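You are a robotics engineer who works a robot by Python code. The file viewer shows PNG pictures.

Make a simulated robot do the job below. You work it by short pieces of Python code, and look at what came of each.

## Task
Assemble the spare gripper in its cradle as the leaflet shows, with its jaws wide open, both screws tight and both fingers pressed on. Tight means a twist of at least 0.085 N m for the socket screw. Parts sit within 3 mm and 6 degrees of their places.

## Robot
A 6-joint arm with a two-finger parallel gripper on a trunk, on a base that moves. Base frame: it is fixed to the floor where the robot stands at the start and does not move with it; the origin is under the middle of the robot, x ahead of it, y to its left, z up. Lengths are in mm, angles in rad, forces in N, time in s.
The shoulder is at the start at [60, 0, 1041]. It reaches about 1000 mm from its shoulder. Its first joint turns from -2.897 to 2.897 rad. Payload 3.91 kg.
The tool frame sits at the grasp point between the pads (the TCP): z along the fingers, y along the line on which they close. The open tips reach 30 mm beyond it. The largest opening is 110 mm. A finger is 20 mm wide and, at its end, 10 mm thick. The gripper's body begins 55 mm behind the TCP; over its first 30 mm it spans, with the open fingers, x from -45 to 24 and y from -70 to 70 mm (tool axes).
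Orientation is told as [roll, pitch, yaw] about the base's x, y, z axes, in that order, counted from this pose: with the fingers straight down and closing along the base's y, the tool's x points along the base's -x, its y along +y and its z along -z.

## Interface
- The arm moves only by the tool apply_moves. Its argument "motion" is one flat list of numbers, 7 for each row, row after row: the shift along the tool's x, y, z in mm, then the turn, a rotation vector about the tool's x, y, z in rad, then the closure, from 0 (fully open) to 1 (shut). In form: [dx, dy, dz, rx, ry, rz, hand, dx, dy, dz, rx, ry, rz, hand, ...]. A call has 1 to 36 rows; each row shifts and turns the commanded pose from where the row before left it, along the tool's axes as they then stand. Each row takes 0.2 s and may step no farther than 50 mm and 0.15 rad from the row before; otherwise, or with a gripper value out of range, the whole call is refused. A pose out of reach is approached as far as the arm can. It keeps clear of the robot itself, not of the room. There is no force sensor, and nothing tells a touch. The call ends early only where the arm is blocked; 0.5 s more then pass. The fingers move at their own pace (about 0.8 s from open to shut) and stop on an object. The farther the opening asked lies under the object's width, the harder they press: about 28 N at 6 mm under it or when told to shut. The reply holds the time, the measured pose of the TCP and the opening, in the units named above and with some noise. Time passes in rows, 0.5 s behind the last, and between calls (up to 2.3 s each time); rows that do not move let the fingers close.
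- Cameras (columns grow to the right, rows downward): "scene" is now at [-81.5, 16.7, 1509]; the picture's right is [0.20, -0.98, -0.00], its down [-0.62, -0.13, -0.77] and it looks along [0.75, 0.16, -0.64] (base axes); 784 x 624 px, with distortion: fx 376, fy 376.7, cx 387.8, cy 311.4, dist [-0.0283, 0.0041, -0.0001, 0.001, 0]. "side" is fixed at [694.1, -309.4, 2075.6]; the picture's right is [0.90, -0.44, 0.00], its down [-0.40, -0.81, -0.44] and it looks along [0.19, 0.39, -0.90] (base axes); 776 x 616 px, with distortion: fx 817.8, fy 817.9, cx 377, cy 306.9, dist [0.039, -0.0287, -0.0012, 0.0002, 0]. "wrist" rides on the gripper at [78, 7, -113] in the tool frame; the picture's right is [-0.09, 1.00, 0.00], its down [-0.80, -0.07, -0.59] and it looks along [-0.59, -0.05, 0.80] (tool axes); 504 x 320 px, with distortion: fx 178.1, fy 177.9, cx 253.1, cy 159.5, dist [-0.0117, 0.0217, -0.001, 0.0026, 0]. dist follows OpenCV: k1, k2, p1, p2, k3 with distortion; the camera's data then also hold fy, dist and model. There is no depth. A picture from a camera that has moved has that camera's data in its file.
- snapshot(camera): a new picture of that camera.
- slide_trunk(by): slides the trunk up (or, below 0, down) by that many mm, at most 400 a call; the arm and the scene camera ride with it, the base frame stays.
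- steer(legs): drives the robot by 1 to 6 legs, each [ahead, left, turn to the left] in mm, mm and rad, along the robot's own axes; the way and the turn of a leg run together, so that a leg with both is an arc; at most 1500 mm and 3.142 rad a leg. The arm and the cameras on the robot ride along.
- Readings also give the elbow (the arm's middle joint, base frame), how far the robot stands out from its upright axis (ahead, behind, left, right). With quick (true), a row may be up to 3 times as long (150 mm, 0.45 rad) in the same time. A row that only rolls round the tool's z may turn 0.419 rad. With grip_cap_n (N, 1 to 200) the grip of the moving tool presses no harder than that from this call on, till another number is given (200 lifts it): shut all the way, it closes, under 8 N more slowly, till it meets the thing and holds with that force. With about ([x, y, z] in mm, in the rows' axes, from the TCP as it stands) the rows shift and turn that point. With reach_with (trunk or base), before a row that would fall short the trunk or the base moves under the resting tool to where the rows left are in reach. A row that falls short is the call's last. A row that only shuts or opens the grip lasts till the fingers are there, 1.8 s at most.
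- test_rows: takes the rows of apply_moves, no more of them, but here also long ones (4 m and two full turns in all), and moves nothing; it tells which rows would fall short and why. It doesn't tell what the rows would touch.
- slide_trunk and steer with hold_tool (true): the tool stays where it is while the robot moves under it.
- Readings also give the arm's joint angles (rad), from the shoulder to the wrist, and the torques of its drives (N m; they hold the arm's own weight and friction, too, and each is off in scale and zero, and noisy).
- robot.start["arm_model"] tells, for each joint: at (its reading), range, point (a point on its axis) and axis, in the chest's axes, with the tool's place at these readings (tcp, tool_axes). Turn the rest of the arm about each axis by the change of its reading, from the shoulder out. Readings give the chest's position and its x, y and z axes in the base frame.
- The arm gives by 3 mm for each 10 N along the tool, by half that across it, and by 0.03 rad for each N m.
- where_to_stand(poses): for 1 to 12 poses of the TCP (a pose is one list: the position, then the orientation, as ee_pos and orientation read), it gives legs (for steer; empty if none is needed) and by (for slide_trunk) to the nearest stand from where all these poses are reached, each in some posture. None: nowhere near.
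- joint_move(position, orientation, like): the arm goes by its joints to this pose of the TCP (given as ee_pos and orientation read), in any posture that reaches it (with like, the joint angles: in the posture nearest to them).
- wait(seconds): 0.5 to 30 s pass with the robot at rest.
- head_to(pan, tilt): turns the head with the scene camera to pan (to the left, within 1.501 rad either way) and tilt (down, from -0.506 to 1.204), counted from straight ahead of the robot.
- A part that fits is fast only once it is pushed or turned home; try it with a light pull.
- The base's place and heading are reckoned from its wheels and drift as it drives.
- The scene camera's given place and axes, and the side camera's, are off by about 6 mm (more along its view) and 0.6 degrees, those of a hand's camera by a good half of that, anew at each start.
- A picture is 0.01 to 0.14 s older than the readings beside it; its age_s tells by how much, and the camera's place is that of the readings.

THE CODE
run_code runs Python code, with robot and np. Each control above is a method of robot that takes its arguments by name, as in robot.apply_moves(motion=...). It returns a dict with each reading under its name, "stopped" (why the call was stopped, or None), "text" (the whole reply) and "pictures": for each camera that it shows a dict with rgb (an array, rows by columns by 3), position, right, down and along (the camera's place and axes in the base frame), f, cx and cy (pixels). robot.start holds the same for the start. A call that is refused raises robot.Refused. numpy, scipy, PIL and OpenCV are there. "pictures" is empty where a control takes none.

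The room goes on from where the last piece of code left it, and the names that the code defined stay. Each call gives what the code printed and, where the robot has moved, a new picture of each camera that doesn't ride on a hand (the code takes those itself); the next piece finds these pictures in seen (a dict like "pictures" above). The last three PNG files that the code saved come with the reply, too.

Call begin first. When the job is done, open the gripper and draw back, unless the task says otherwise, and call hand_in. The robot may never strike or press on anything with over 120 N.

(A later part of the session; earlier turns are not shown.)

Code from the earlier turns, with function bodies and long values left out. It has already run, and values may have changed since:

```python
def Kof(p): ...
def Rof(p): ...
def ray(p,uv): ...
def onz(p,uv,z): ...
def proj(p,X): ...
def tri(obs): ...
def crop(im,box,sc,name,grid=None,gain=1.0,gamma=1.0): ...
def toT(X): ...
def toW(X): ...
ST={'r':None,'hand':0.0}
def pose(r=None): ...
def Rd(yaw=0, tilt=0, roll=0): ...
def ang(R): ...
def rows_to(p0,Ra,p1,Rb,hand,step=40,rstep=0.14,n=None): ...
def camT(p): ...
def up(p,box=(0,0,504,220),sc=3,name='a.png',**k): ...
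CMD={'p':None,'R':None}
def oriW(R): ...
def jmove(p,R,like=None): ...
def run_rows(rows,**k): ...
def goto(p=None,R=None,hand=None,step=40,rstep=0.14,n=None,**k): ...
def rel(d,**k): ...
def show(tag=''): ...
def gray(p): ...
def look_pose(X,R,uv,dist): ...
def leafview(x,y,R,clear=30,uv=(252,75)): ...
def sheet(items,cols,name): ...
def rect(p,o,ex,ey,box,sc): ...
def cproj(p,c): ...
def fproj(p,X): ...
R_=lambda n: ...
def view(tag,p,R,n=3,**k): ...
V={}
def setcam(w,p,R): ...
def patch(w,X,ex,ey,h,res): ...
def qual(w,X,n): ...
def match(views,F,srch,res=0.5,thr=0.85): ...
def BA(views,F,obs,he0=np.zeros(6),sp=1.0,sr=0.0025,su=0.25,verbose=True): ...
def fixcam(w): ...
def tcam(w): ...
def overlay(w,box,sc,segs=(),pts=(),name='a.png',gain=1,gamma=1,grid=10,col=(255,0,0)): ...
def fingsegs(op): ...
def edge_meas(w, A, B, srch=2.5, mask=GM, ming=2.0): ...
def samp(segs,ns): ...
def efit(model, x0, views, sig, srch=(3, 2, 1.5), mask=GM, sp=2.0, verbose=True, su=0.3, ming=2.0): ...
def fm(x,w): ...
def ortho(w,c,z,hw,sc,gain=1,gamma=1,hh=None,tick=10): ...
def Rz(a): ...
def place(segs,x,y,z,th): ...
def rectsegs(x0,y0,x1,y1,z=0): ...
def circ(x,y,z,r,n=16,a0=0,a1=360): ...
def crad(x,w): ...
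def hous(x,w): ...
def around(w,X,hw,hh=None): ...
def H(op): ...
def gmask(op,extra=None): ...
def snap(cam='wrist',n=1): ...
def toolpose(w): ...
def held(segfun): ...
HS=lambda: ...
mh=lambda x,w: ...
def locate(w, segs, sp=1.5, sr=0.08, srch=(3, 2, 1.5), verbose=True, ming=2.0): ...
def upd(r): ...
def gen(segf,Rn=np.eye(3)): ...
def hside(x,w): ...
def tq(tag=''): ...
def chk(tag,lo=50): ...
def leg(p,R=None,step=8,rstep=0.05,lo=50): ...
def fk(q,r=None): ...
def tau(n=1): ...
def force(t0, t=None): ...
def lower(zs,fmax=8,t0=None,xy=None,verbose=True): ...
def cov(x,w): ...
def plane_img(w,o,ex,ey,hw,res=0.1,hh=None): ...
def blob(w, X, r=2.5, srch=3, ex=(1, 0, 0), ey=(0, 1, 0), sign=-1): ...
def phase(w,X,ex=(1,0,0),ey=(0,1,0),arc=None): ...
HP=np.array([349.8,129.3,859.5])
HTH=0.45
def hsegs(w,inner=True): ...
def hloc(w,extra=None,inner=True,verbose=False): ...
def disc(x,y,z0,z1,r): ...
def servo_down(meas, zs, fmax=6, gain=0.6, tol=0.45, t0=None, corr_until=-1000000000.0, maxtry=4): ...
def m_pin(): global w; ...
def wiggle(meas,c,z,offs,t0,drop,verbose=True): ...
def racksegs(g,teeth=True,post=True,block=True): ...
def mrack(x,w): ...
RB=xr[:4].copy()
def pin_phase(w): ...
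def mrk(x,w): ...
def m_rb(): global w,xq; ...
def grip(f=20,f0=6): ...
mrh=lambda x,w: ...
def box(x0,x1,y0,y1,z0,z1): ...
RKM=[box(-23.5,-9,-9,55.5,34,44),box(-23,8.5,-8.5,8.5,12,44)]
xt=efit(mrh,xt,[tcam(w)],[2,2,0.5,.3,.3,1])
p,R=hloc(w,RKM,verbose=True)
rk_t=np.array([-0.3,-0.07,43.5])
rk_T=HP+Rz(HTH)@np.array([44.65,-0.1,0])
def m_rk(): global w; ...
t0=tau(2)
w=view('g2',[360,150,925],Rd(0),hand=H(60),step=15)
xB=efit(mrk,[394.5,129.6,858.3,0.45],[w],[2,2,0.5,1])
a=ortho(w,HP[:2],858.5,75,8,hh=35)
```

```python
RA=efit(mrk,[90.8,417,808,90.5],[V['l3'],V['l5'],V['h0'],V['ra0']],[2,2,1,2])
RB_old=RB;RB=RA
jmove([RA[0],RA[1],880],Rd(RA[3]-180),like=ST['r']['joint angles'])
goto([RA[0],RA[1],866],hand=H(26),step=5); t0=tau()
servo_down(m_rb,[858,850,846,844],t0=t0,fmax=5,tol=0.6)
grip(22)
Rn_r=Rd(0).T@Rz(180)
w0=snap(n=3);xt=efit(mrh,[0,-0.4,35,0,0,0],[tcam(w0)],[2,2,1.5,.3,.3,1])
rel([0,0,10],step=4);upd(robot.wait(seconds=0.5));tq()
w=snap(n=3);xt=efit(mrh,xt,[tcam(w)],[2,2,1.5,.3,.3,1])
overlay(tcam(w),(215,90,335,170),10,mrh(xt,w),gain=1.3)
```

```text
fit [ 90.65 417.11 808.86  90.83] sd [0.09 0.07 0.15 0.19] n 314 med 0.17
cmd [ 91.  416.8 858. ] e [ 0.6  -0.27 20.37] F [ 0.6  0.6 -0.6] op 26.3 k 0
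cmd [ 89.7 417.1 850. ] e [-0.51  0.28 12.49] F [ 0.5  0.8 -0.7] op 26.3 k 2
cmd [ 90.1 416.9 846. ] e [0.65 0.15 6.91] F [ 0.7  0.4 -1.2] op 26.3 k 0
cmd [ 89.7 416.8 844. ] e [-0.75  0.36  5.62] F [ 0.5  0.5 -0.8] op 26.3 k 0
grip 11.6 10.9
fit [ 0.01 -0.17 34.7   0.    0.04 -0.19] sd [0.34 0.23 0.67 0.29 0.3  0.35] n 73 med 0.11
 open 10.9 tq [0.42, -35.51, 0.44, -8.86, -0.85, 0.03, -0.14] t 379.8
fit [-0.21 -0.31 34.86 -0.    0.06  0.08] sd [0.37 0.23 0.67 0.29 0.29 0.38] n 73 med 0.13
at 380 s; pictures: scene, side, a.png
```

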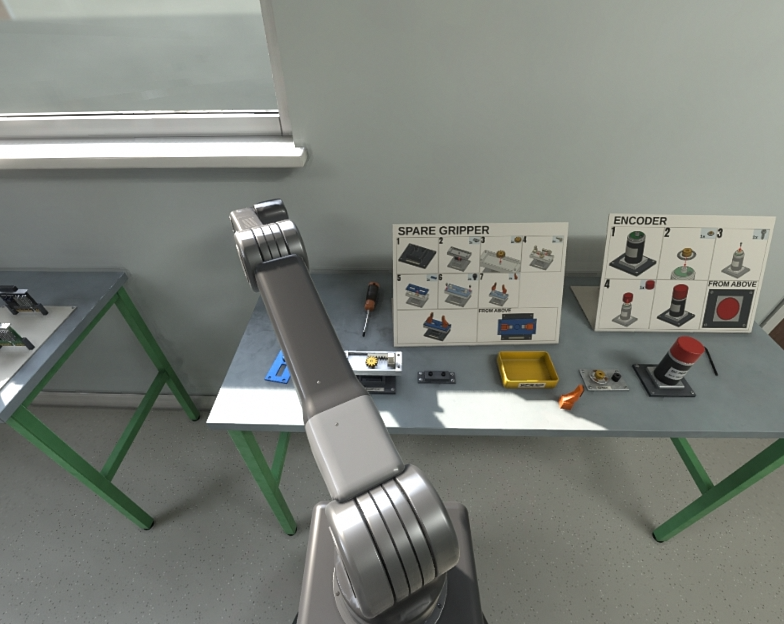

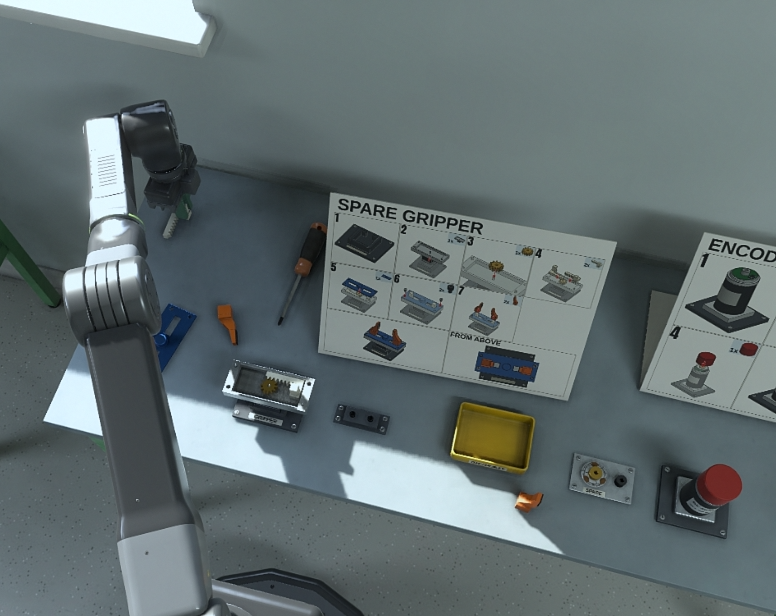

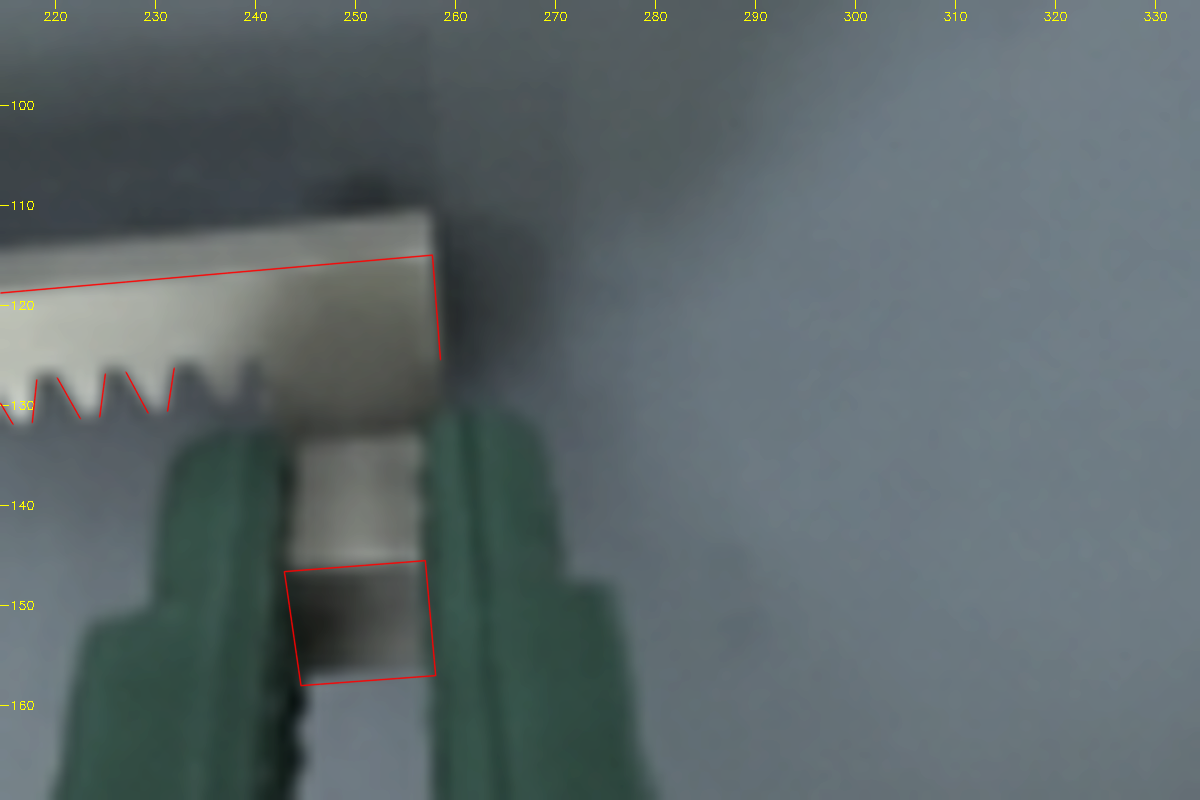

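```python
IMS=[]
leg([100,400,890],step=8,lo=8); leg([170,280,905],Rd(-45),step=14,rstep=.08,lo=8); leg([250,150,925],Rd(0.5),step=14,rstep=.08,lo=8); leg([305,129,922],step=10,lo=8)
jmove([304.6,128.6,912],Rd(0.4),like=ST['r']['joint angles']); upd(robot.wait(seconds=0.5))
RKM=[box(9,23.5,-55.5,9,34,44),box(-8.5,23,-8.5,8.5,12,44)]
w=snap(n=3);xt2=efit(mrh,xt,[tcam(w)],[2,2,0.5,.3,.3,1]);p,R=hloc(w,RKM,verbose=True);print(p,ang(R))
rk_t=np.array([-0.1,-0.25,43.3]);rk_T=HP+Rz(HTH)@np.array([-44.55,0.3,0])
overlay(w,(100,70,310,190),7,hsegs(w),[HP])
```

```text
[100. 400. 890.] open 10.9 tq [0.56, -35.05, 0.32, -8.76, -0.82, -0.05, -0.17] t 381.5
[170. 280. 905.] open 10.9 tq [0.57, -27.71, 0.4, -7.53, -0.7, 0.12, -0.1] t 383.9
[250. 150. 925.] open 10.9 tq [0.42, -20.22, 0.33, -5.99, -0.63, 0.15, -0.11] t 386.6
[305. 129. 922.] open 10.9 tq [0.05, -18.5, 0.41, -5.53, -0.67, 0.16, -0.1] t 388.3
fit [-0.36 -0.25 34.91  0.01  0.02 -0.07] sd [0.26 0.2  0.42 0.28 0.29 0.39] n 71 med 0.21
fit [ 1.72 -0.44 -0.66  0.01  0.04 -0.17] sd [0.19 0.21 0.34 0.15 0.14 0.11] n 122 med 0.18
[305.115 127.782 912.388] [ 0.096  0.048 -0.082]
at 390 s; pictures: scene, side, a.png
```

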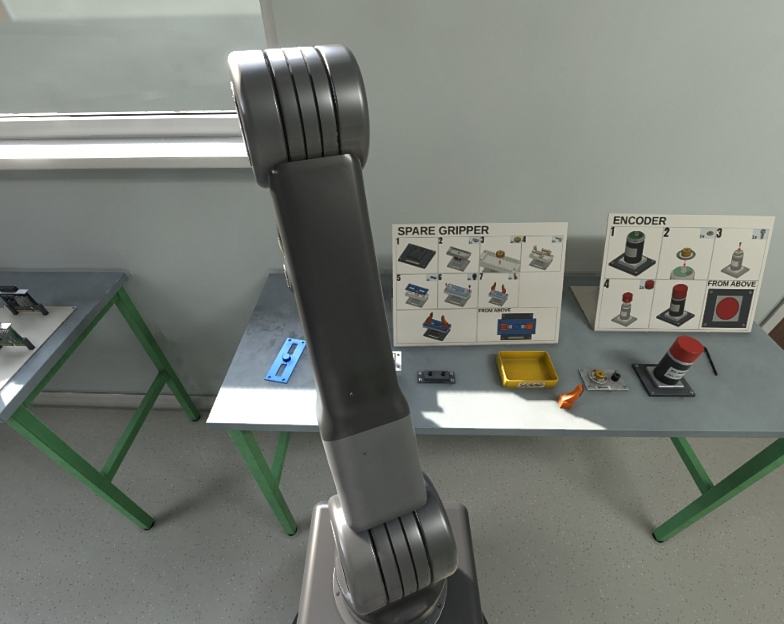

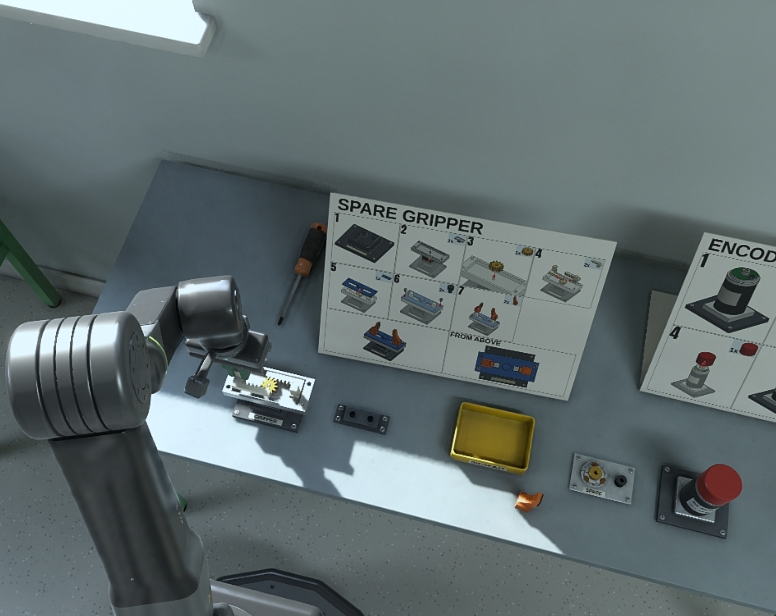

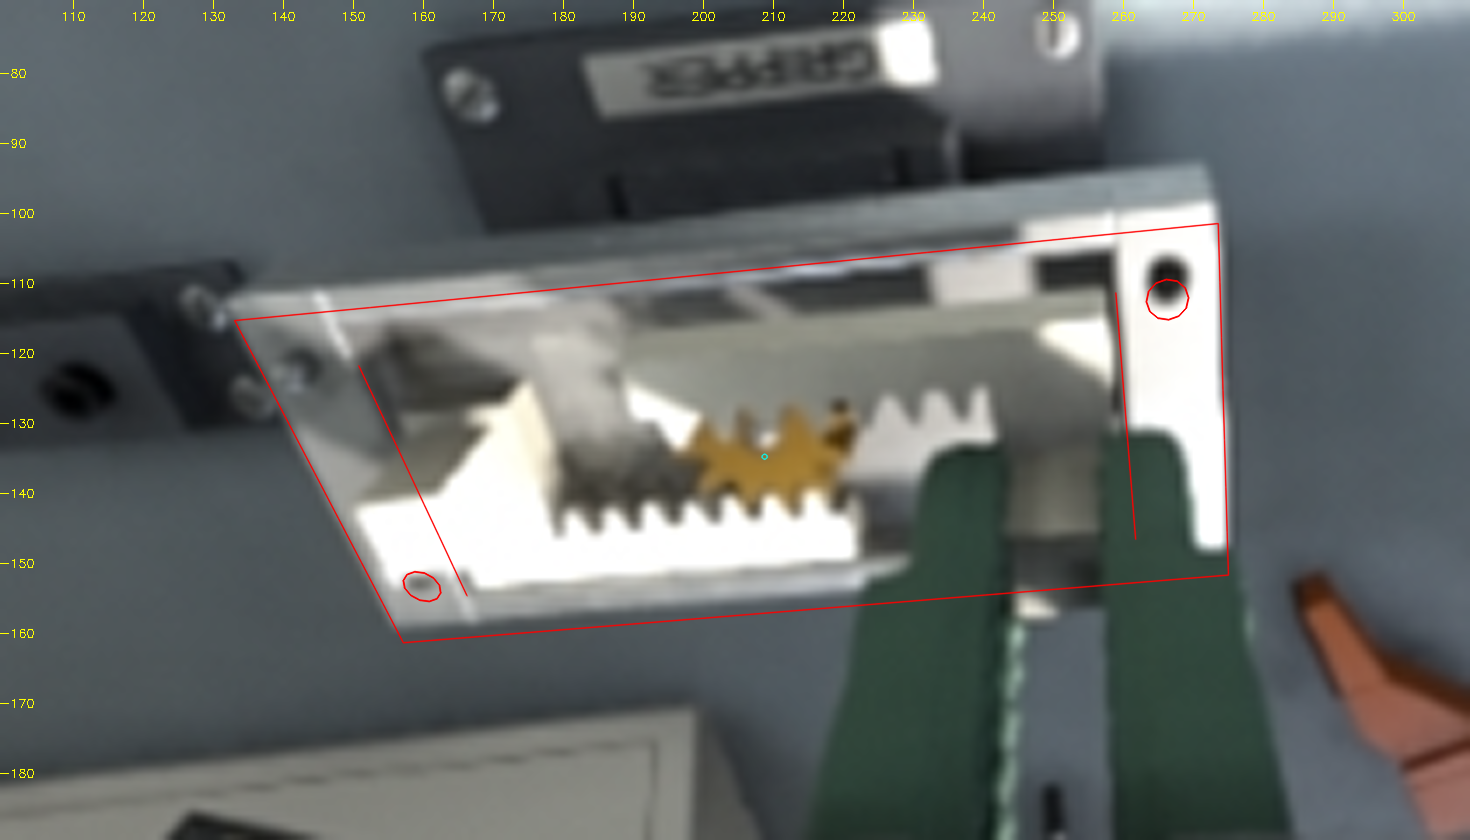

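```python
def vis(w,X,r=4):
    uv=fproj(w,circ(X[0],X[1],X[2],r,8)).round().astype(int)
    if uv.min()<2 or uv[:,0].max()>501 or uv[:,1].max()>317: return False
    return not w['mask'][uv[:,1],uv[:,0]].any()
def holesW(z=-0.7): return [HP+Rz(HTH)@np.array([a*61,a*18,z]) for a in(-1,1)]
def hloc(w,extra=None,inner=True,verbose=False,use=(0,1)):
    if extra is not None: w['mask']=gmask(w['open'],extra)
    hs=[X for k,X in enumerate(holesW()) if k in use and vis(w,X)]
    if hs:
        X=hs[0];d=blob(w,X,2.9,srch=4)-X;setcam(w,w['position']-d,Rof(w))
    return locate(w,hsegs(w,inner),sp=1.5,sr=0.15,srch=(1.5,1.2,1.0),verbose=verbose,ming=4)
w=snap(n=2);p,R=hloc(w,RKM,verbose=True);print(p,ang(R),pose()[0],pin_phase(w))
overlay(w,(100,70,310,190),7,hsegs(w),[HP])
```

```text
fit [-0.    0.38 -0.63  0.01  0.05 -0.15] sd [0.19 0.21 0.33 0.15 0.14 0.11] n 117 med 0.16
[305.12  127.734 912.418] [ 0.114  0.053 -0.091] [305.254 129.921 913.   ] 20.96088327531859
at 390 s; pictures: a.png
```

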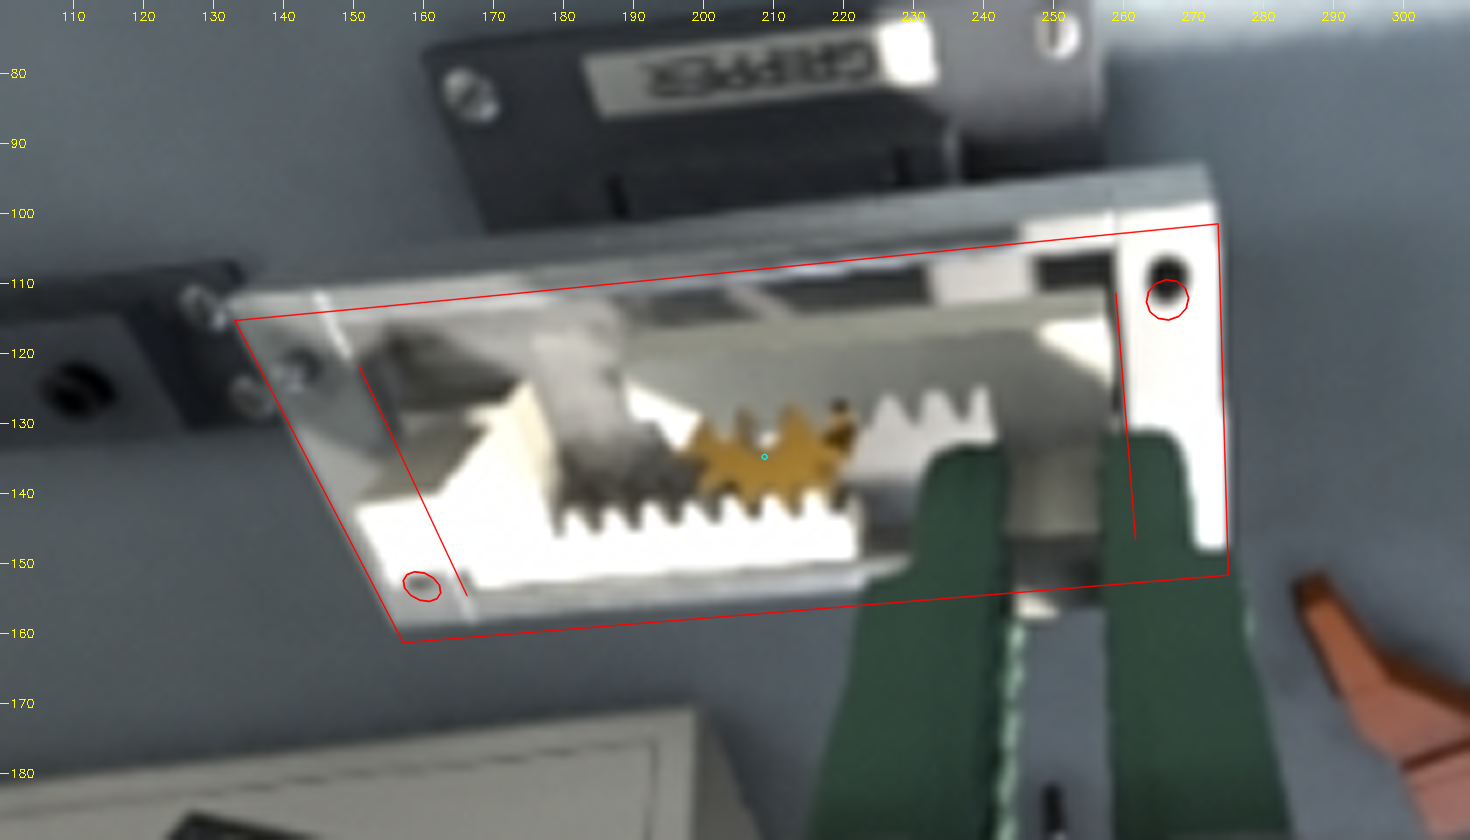

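```python
def hloc(w,extra=None,inner=True,verbose=False,seed=0):
    if extra is not None: w['mask']=gmask(w['open'],extra)
    if seed is not None:
        X=holesW()[seed];d=blob(w,X,2.9,srch=4)-X;setcam(w,w['position']-d,Rof(w))
    return locate(w,hsegs(w,inner),sp=1.5,sr=0.15,srch=(1.5,1.2,1.0),verbose=verbose,ming=4)
w=snap(n=2);p,R=hloc(w,RKM,verbose=True);print(p,ang(R),pose()[0])
overlay(w,(100,70,310,190),7,hsegs(w),[HP])
```

```text
fit [-0.1   0.16 -0.75  0.05  0.03 -0.03] sd [0.18 0.19 0.31 0.14 0.14 0.09] n 160 med 0.2
[305.12  130.606 912.298] [ 0.239  0.095 -0.077] [305.254 129.921 913.   ]
at 390 s; pictures: a.png
```

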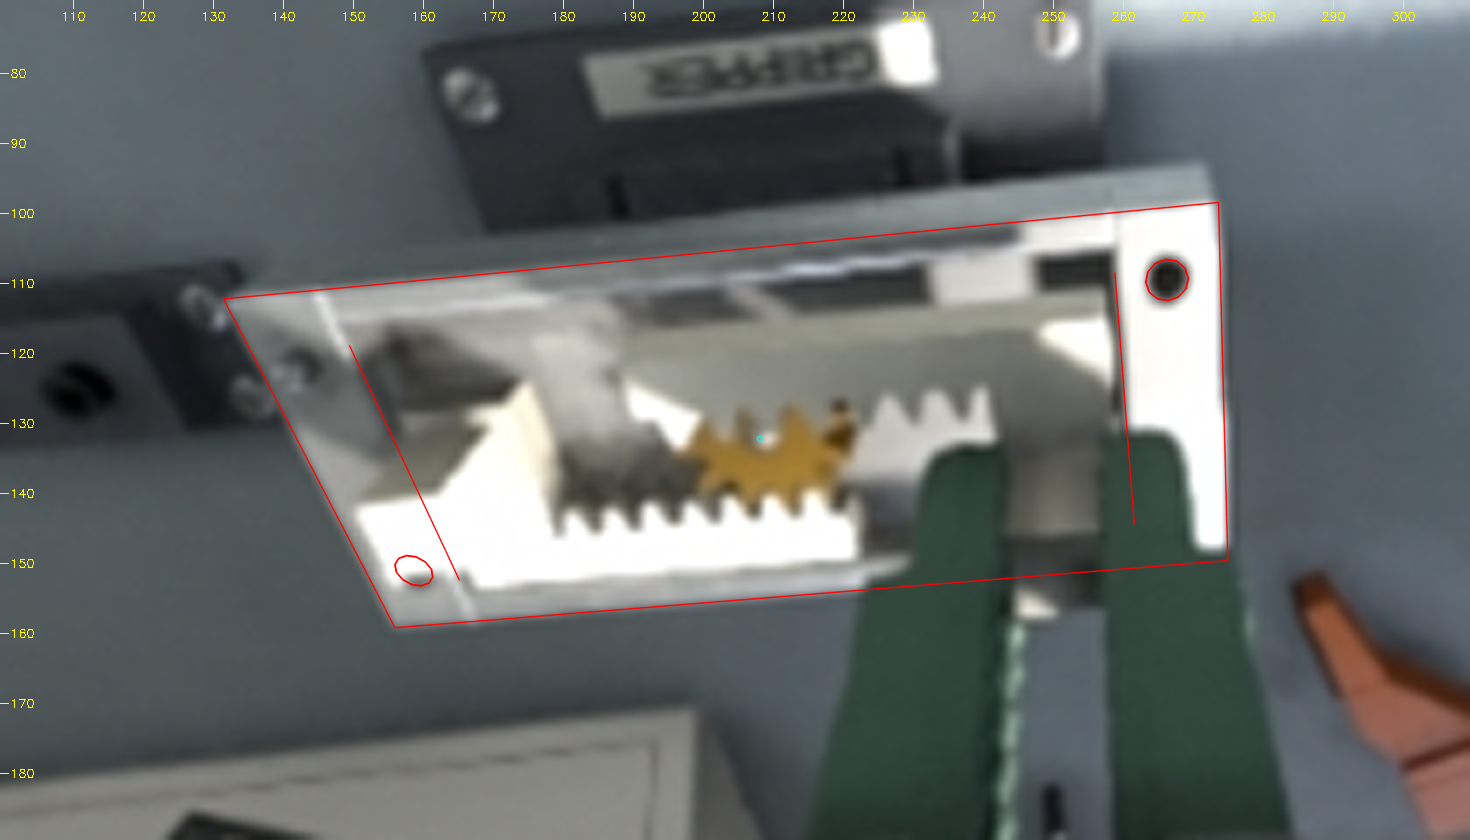

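```python
goto([304.6,127.6,909],Rd(0.55),step=3);t0=tau(2)
servo_down(m_rk,np.arange(907,889,-1.),t0=t0,corr_until=-2.5,fmax=3.5)
overlay(w,(100,70,310,190),7,hsegs(w),[HP])
```

```text
cmd [304.5 127.8 907. ] e [ 0.37 -0.35  3.89] F [-0.2 -0.3  1.1] op 10.9 k 0
cmd [304.2 128.  906. ] e [ 0.43 -0.37  3.83] F [ 0.  -0.  -0.1] op 10.9 k 0
cmd [304.  128.2 905. ] e [-0.05  0.55  2.18] F [ 0.  -0.2  0.5] op 10.9 k 0
cmd [305.1 128.4 904. ] e [0.45 0.09 0.69] F [-0.1  0.2 -0.4] op 10.9 k 2
cmd [304.8 128.3 903. ] e [ 0.48  0.39 -0.37] F [-0.1 -0.1  0.6] op 10.9 k 0
cmd [303.9 128.  902. ] e [-0.27 -0.11 -0.7 ] F [ 0.1  0.3 -1.4] op 10.9 k 1
cmd [304.7 127.2 901. ] e [ 0.35  0.57 -1.72] F [-0.   0.   0.6] op 10.9 k 2
cmd [304.5 126.9 900. ] e [-0.01  0.49 -2.51] F [-0.  -0.1  0.6] op 10.9 k 0
cmd [304.5 126.9 899. ] e [ 0.33  0.01 -3.14] F [-0.3  1.3 -1. ] op 10.9 k 0
cmd [304.5 126.9 898. ] e [ 0.02 -0.02 -5.03] F [0.4 0.8 0.1] op 10.9 k 0
cmd [304.5 126.9 897. ] e [ 0.23 -0.08 -5.28] F [-0.6  2.8 -0.3] op 10.9 k 0
cmd [304.5 126.9 896. ] e [ 0.07 -0.11 -6.21] F [0.9 1.2 1.1] op 10.9 k 0
cmd [304.5 126.9 895. ] e [-0.44 -0.09 -7.58] F [ 0.7  3.2 -0. ] op 10.9 k 0
cmd [304.5 126.9 894. ] e [ 0.09 -0.15 -8.49] F [-0.3  3.2 -0. ] op 10.9 k 0
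cmd [304.5 126.9 893. ] e [-0.21 -0.21 -9.86] F [ 0.8  3.  -0.6] op 10.9 k 0
cmd [304.5 126.9 892. ] e [-0.21 -0.2  -9.85] F [-1.9  0.9  6.1] op 10.9 k 0
at 401 s; pictures: scene, side, a.png
```

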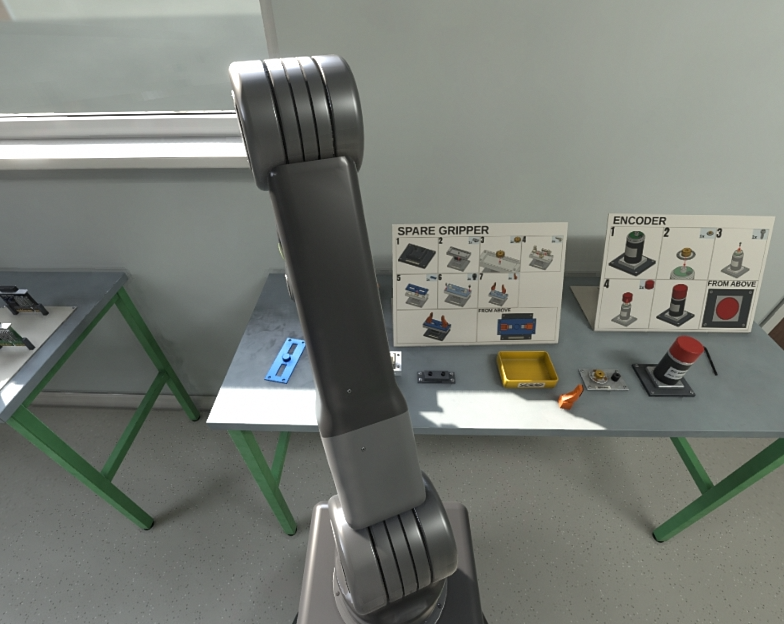

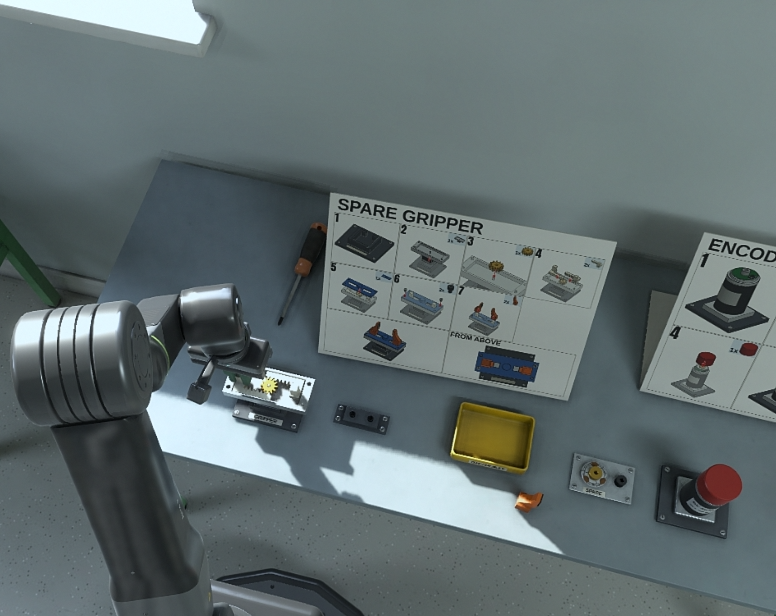

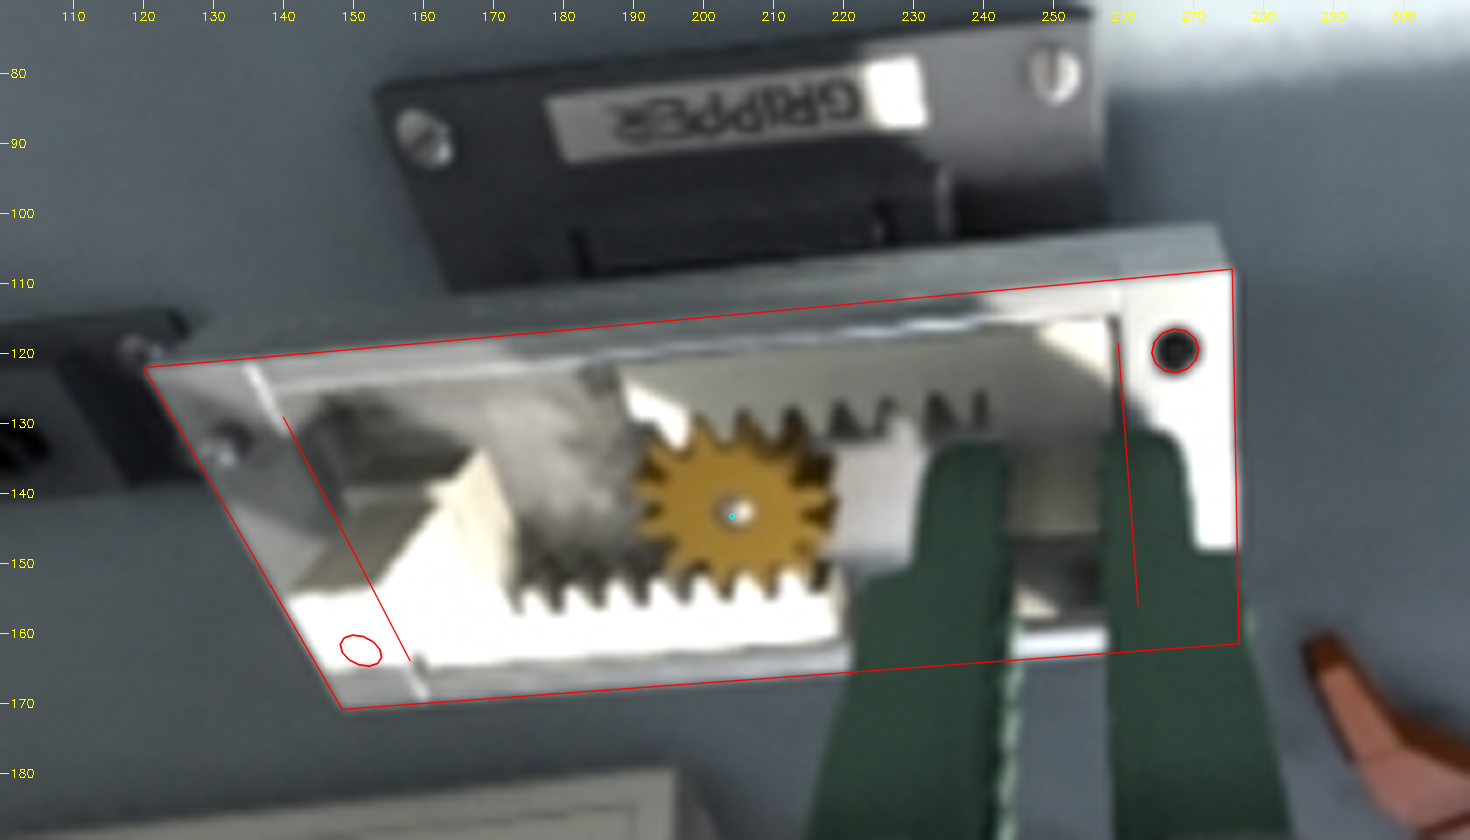

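```python
goto([304.5,127.5,893.4],step=3)
for i in range(6):
    rel([-0.6,0,0]);e=m_rk();f=force(t0);print(CMD['p'].round(1),e.round(2),f.round(1))
    if f[0]>3.5: break
rel([0.6,0,0]);print(m_rk(),force(t0))
goto(hand=H(22)); upd(robot.wait(seconds=0.5)); rel([0,0,32],step=6)
ws=[]
for tag,p,R in [('g3',[350,155,925],Rd(0)),('g4',[380,129,925],Rd(-88))]:
    w=view(tag,p,R,hand=H(80),step=15);hloc(w);print(pin_phase(w));ws.append(w)
xB=efit(mrk,[395.5,129.4,858.3,0.45],ws,[2,2,0.5,1]);print((xB[:3]-HP)@Rz(HTH))
xA=efit(mrk,[304,129.2,858.3,180.45],ws,[2,2,0.5,1]);print((xA[:3]-HP)@Rz(HTH))
sheet([ortho(w,HP[:2],858.5,75,8,hh=35) for w in ws],1,'a.png')
```

```text
[303.9 127.5 893.4] [ 0.7  -0.26 -9.36] [ 0.5  1.7 -2.3]
[303.3 127.5 893.4] [-0.77 -0.11 -9.22] [ 0.4  1.  -1.2]
[302.7 127.5 893.4] [-1.82 -0.23 -8.84] [2.2 0.5 0.1]
[302.1 127.5 893.4] [-1.74  0.05 -9.81] [ 3.4 -0.7 -0.4]
[301.5 127.5 893.4] [-1.85  0.11 -9.76] [ 3.3 -0.8  0.1]
[300.9 127.5 893.4] [-1.86  0.13 -9.83] [ 3.5 -0.6 -0.3]
[ -1.777   0.475 -10.125] [ 2.627 -0.71   0.689]
g3 cmd [350. 155. 925.] [ 0. -0.  0.] err [ 1.9 -0.6  1.1] [ 0.11 -0.17  0.06] open 79.8 q [-0.241, 0.625, 0.0, 1.723, -0.003, 0.791, 0.272] t 409.0
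1.9001771215320822
g4 cmd [380. 129. 925.] [-88.  -0.   0.] err [ 0.5 -1.2  1.1] [-0.28 -0.18 -0.06] open 79.8 q [-0.19, 0.581, 0.0, 1.806, 0.0, 0.757, 1.756] t 412.1
1.320019166734068
fit [394.94 129.17 858.5    0.02] sd [0.13 0.13 0.28 0.25] n 150 med 0.13
[45.137 -0.481 -0.999]
fit [303.55 129.51 858.64 180.46] sd [0.09 0.09 0.25 0.21] n 173 med 0.28
[-46.248   0.572  -0.861]
at 412 s; pictures: scene, side, a.png
```

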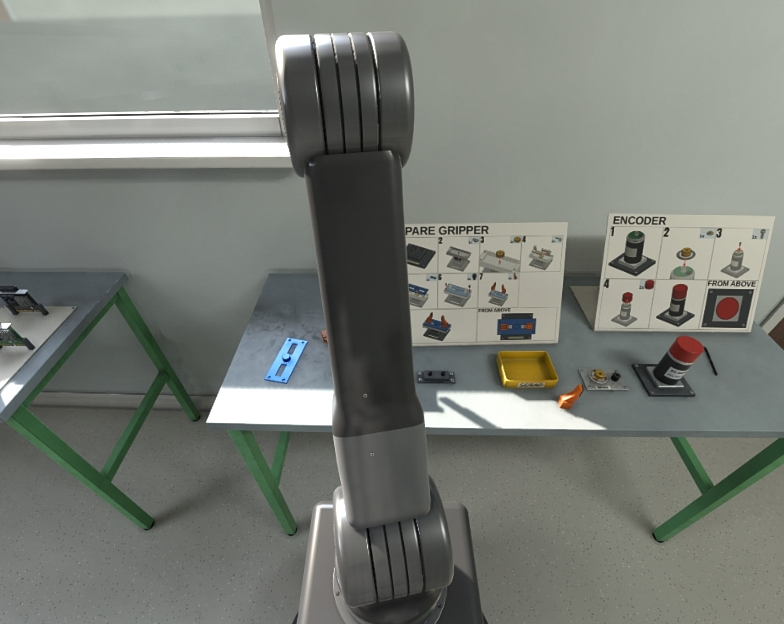

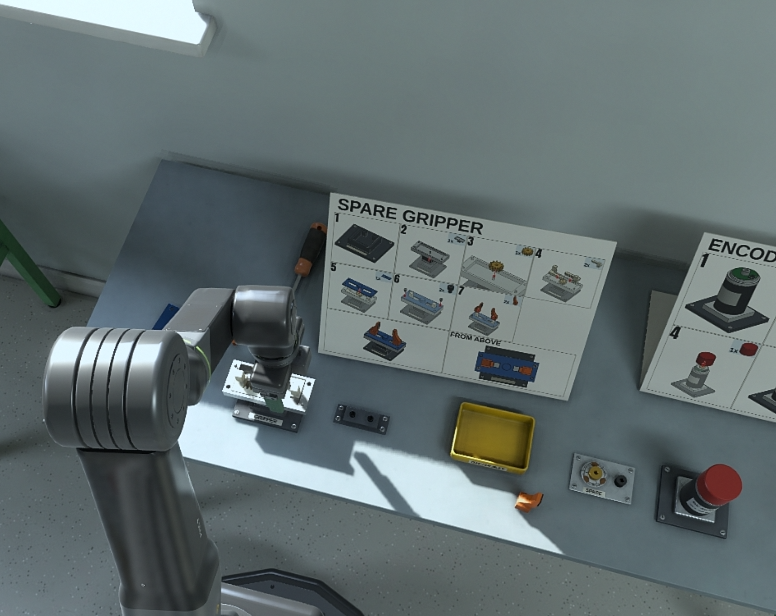

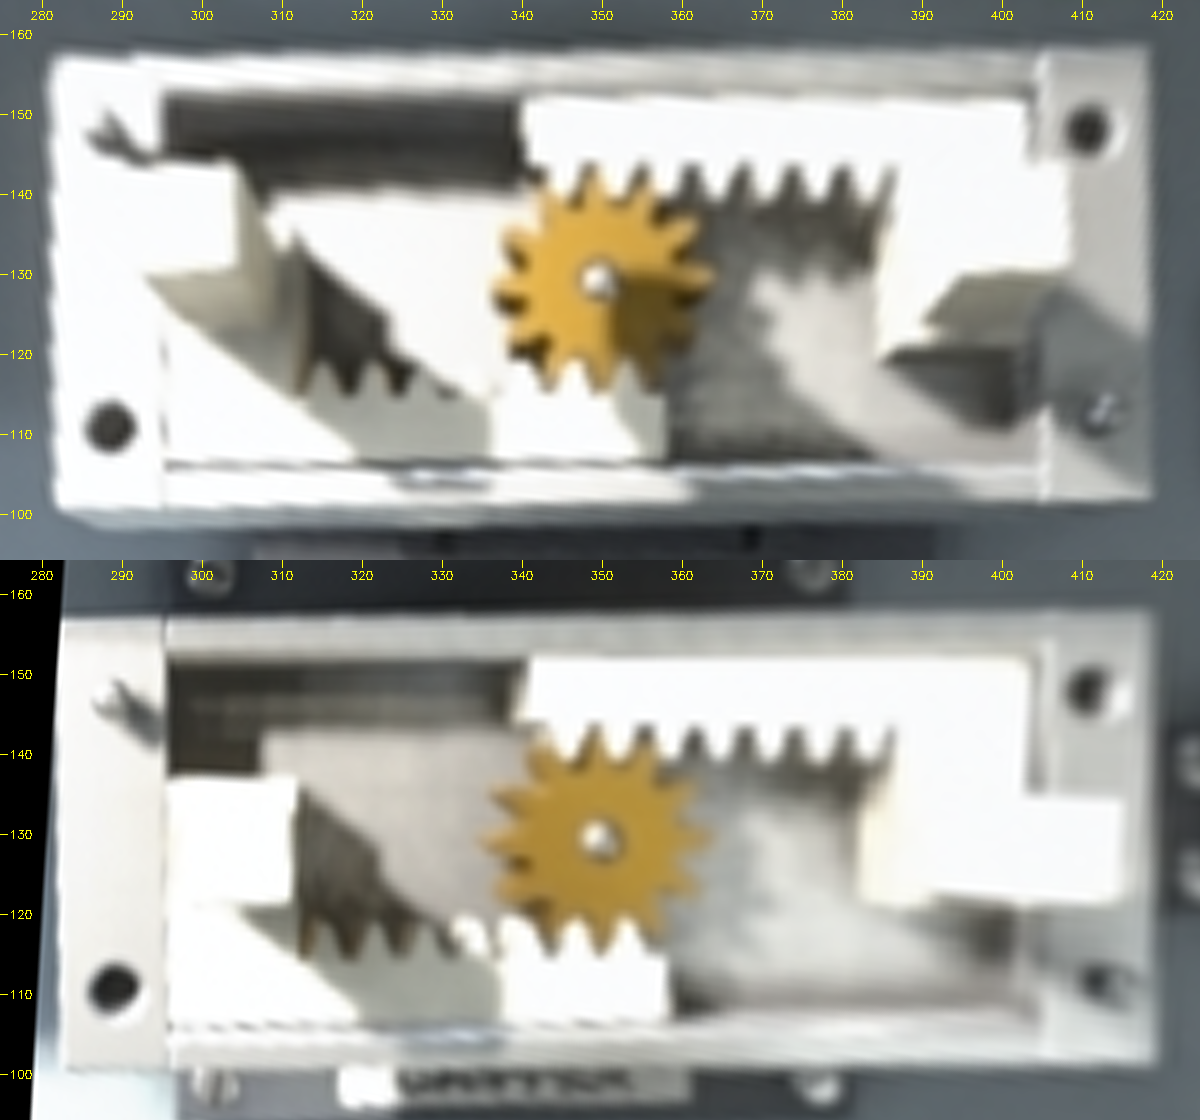

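```python
goto([450,130,935],Rd(-88))
view('s0',[500,130,865],Rd(0),hand=H(70),step=15)
view('s1',[520,130,870],Rd(60),step=15)
view('s2',[510,130,870],Rd(120),step=15)
goto([520,125,930],Rd(30));goto([520,125,930],Rd(-60))
view('s3',[530,130,885],Rd(-60),step=15)
sv=[V['s%d'%i] for i in range(4)]
sheet([crop(w['rgb'],around(w,[500,130,815],55,40),8,None,10,gamma=.6) for w in sv],2,'a.png')
sheet([ortho(w,(500,130),815,50,9,hh=25,gamma=.6) for w in sv],2,'b.png')
```

```text
s0 cmd [500. 130. 865.] [-0. -0.  0.] err [ 0.3  0.  -1. ] [-0.17  0.   -0.23] open 70.2 q [0.103, 0.737, 0.0, 1.798, 0.0, 0.611, -0.07] t 416.8
s1 cmd [520. 130. 870.] [60. -0.  0.] err [-0.6  0.1 -0.9] [ 0.12 -0.14  0.1 ] open 70.2 q [0.148, 0.726, 0.0, 1.785, -0.005, 0.628, -1.164] t 419.2
s2 cmd [510. 130. 870.] [120.  -0.   0.] err [-1. -1. -1.] [ 0.14 -0.12 -0.08] open 70.2 q [0.124, 0.726, 0.0, 1.794, -0.005, 0.62, -2.187] t 421.7
s3 cmd [530. 130. 885.] [-60.  -0.   0.] err [ 0.4 -1.2  0.4] [-0.1  -0.06  0.07] open 70.2 q [0.175, 0.695, 0.0, 1.773, -0.002, 0.672, 0.902] t 429.2
at 429 s; pictures: scene, side, a.png, b.png
```

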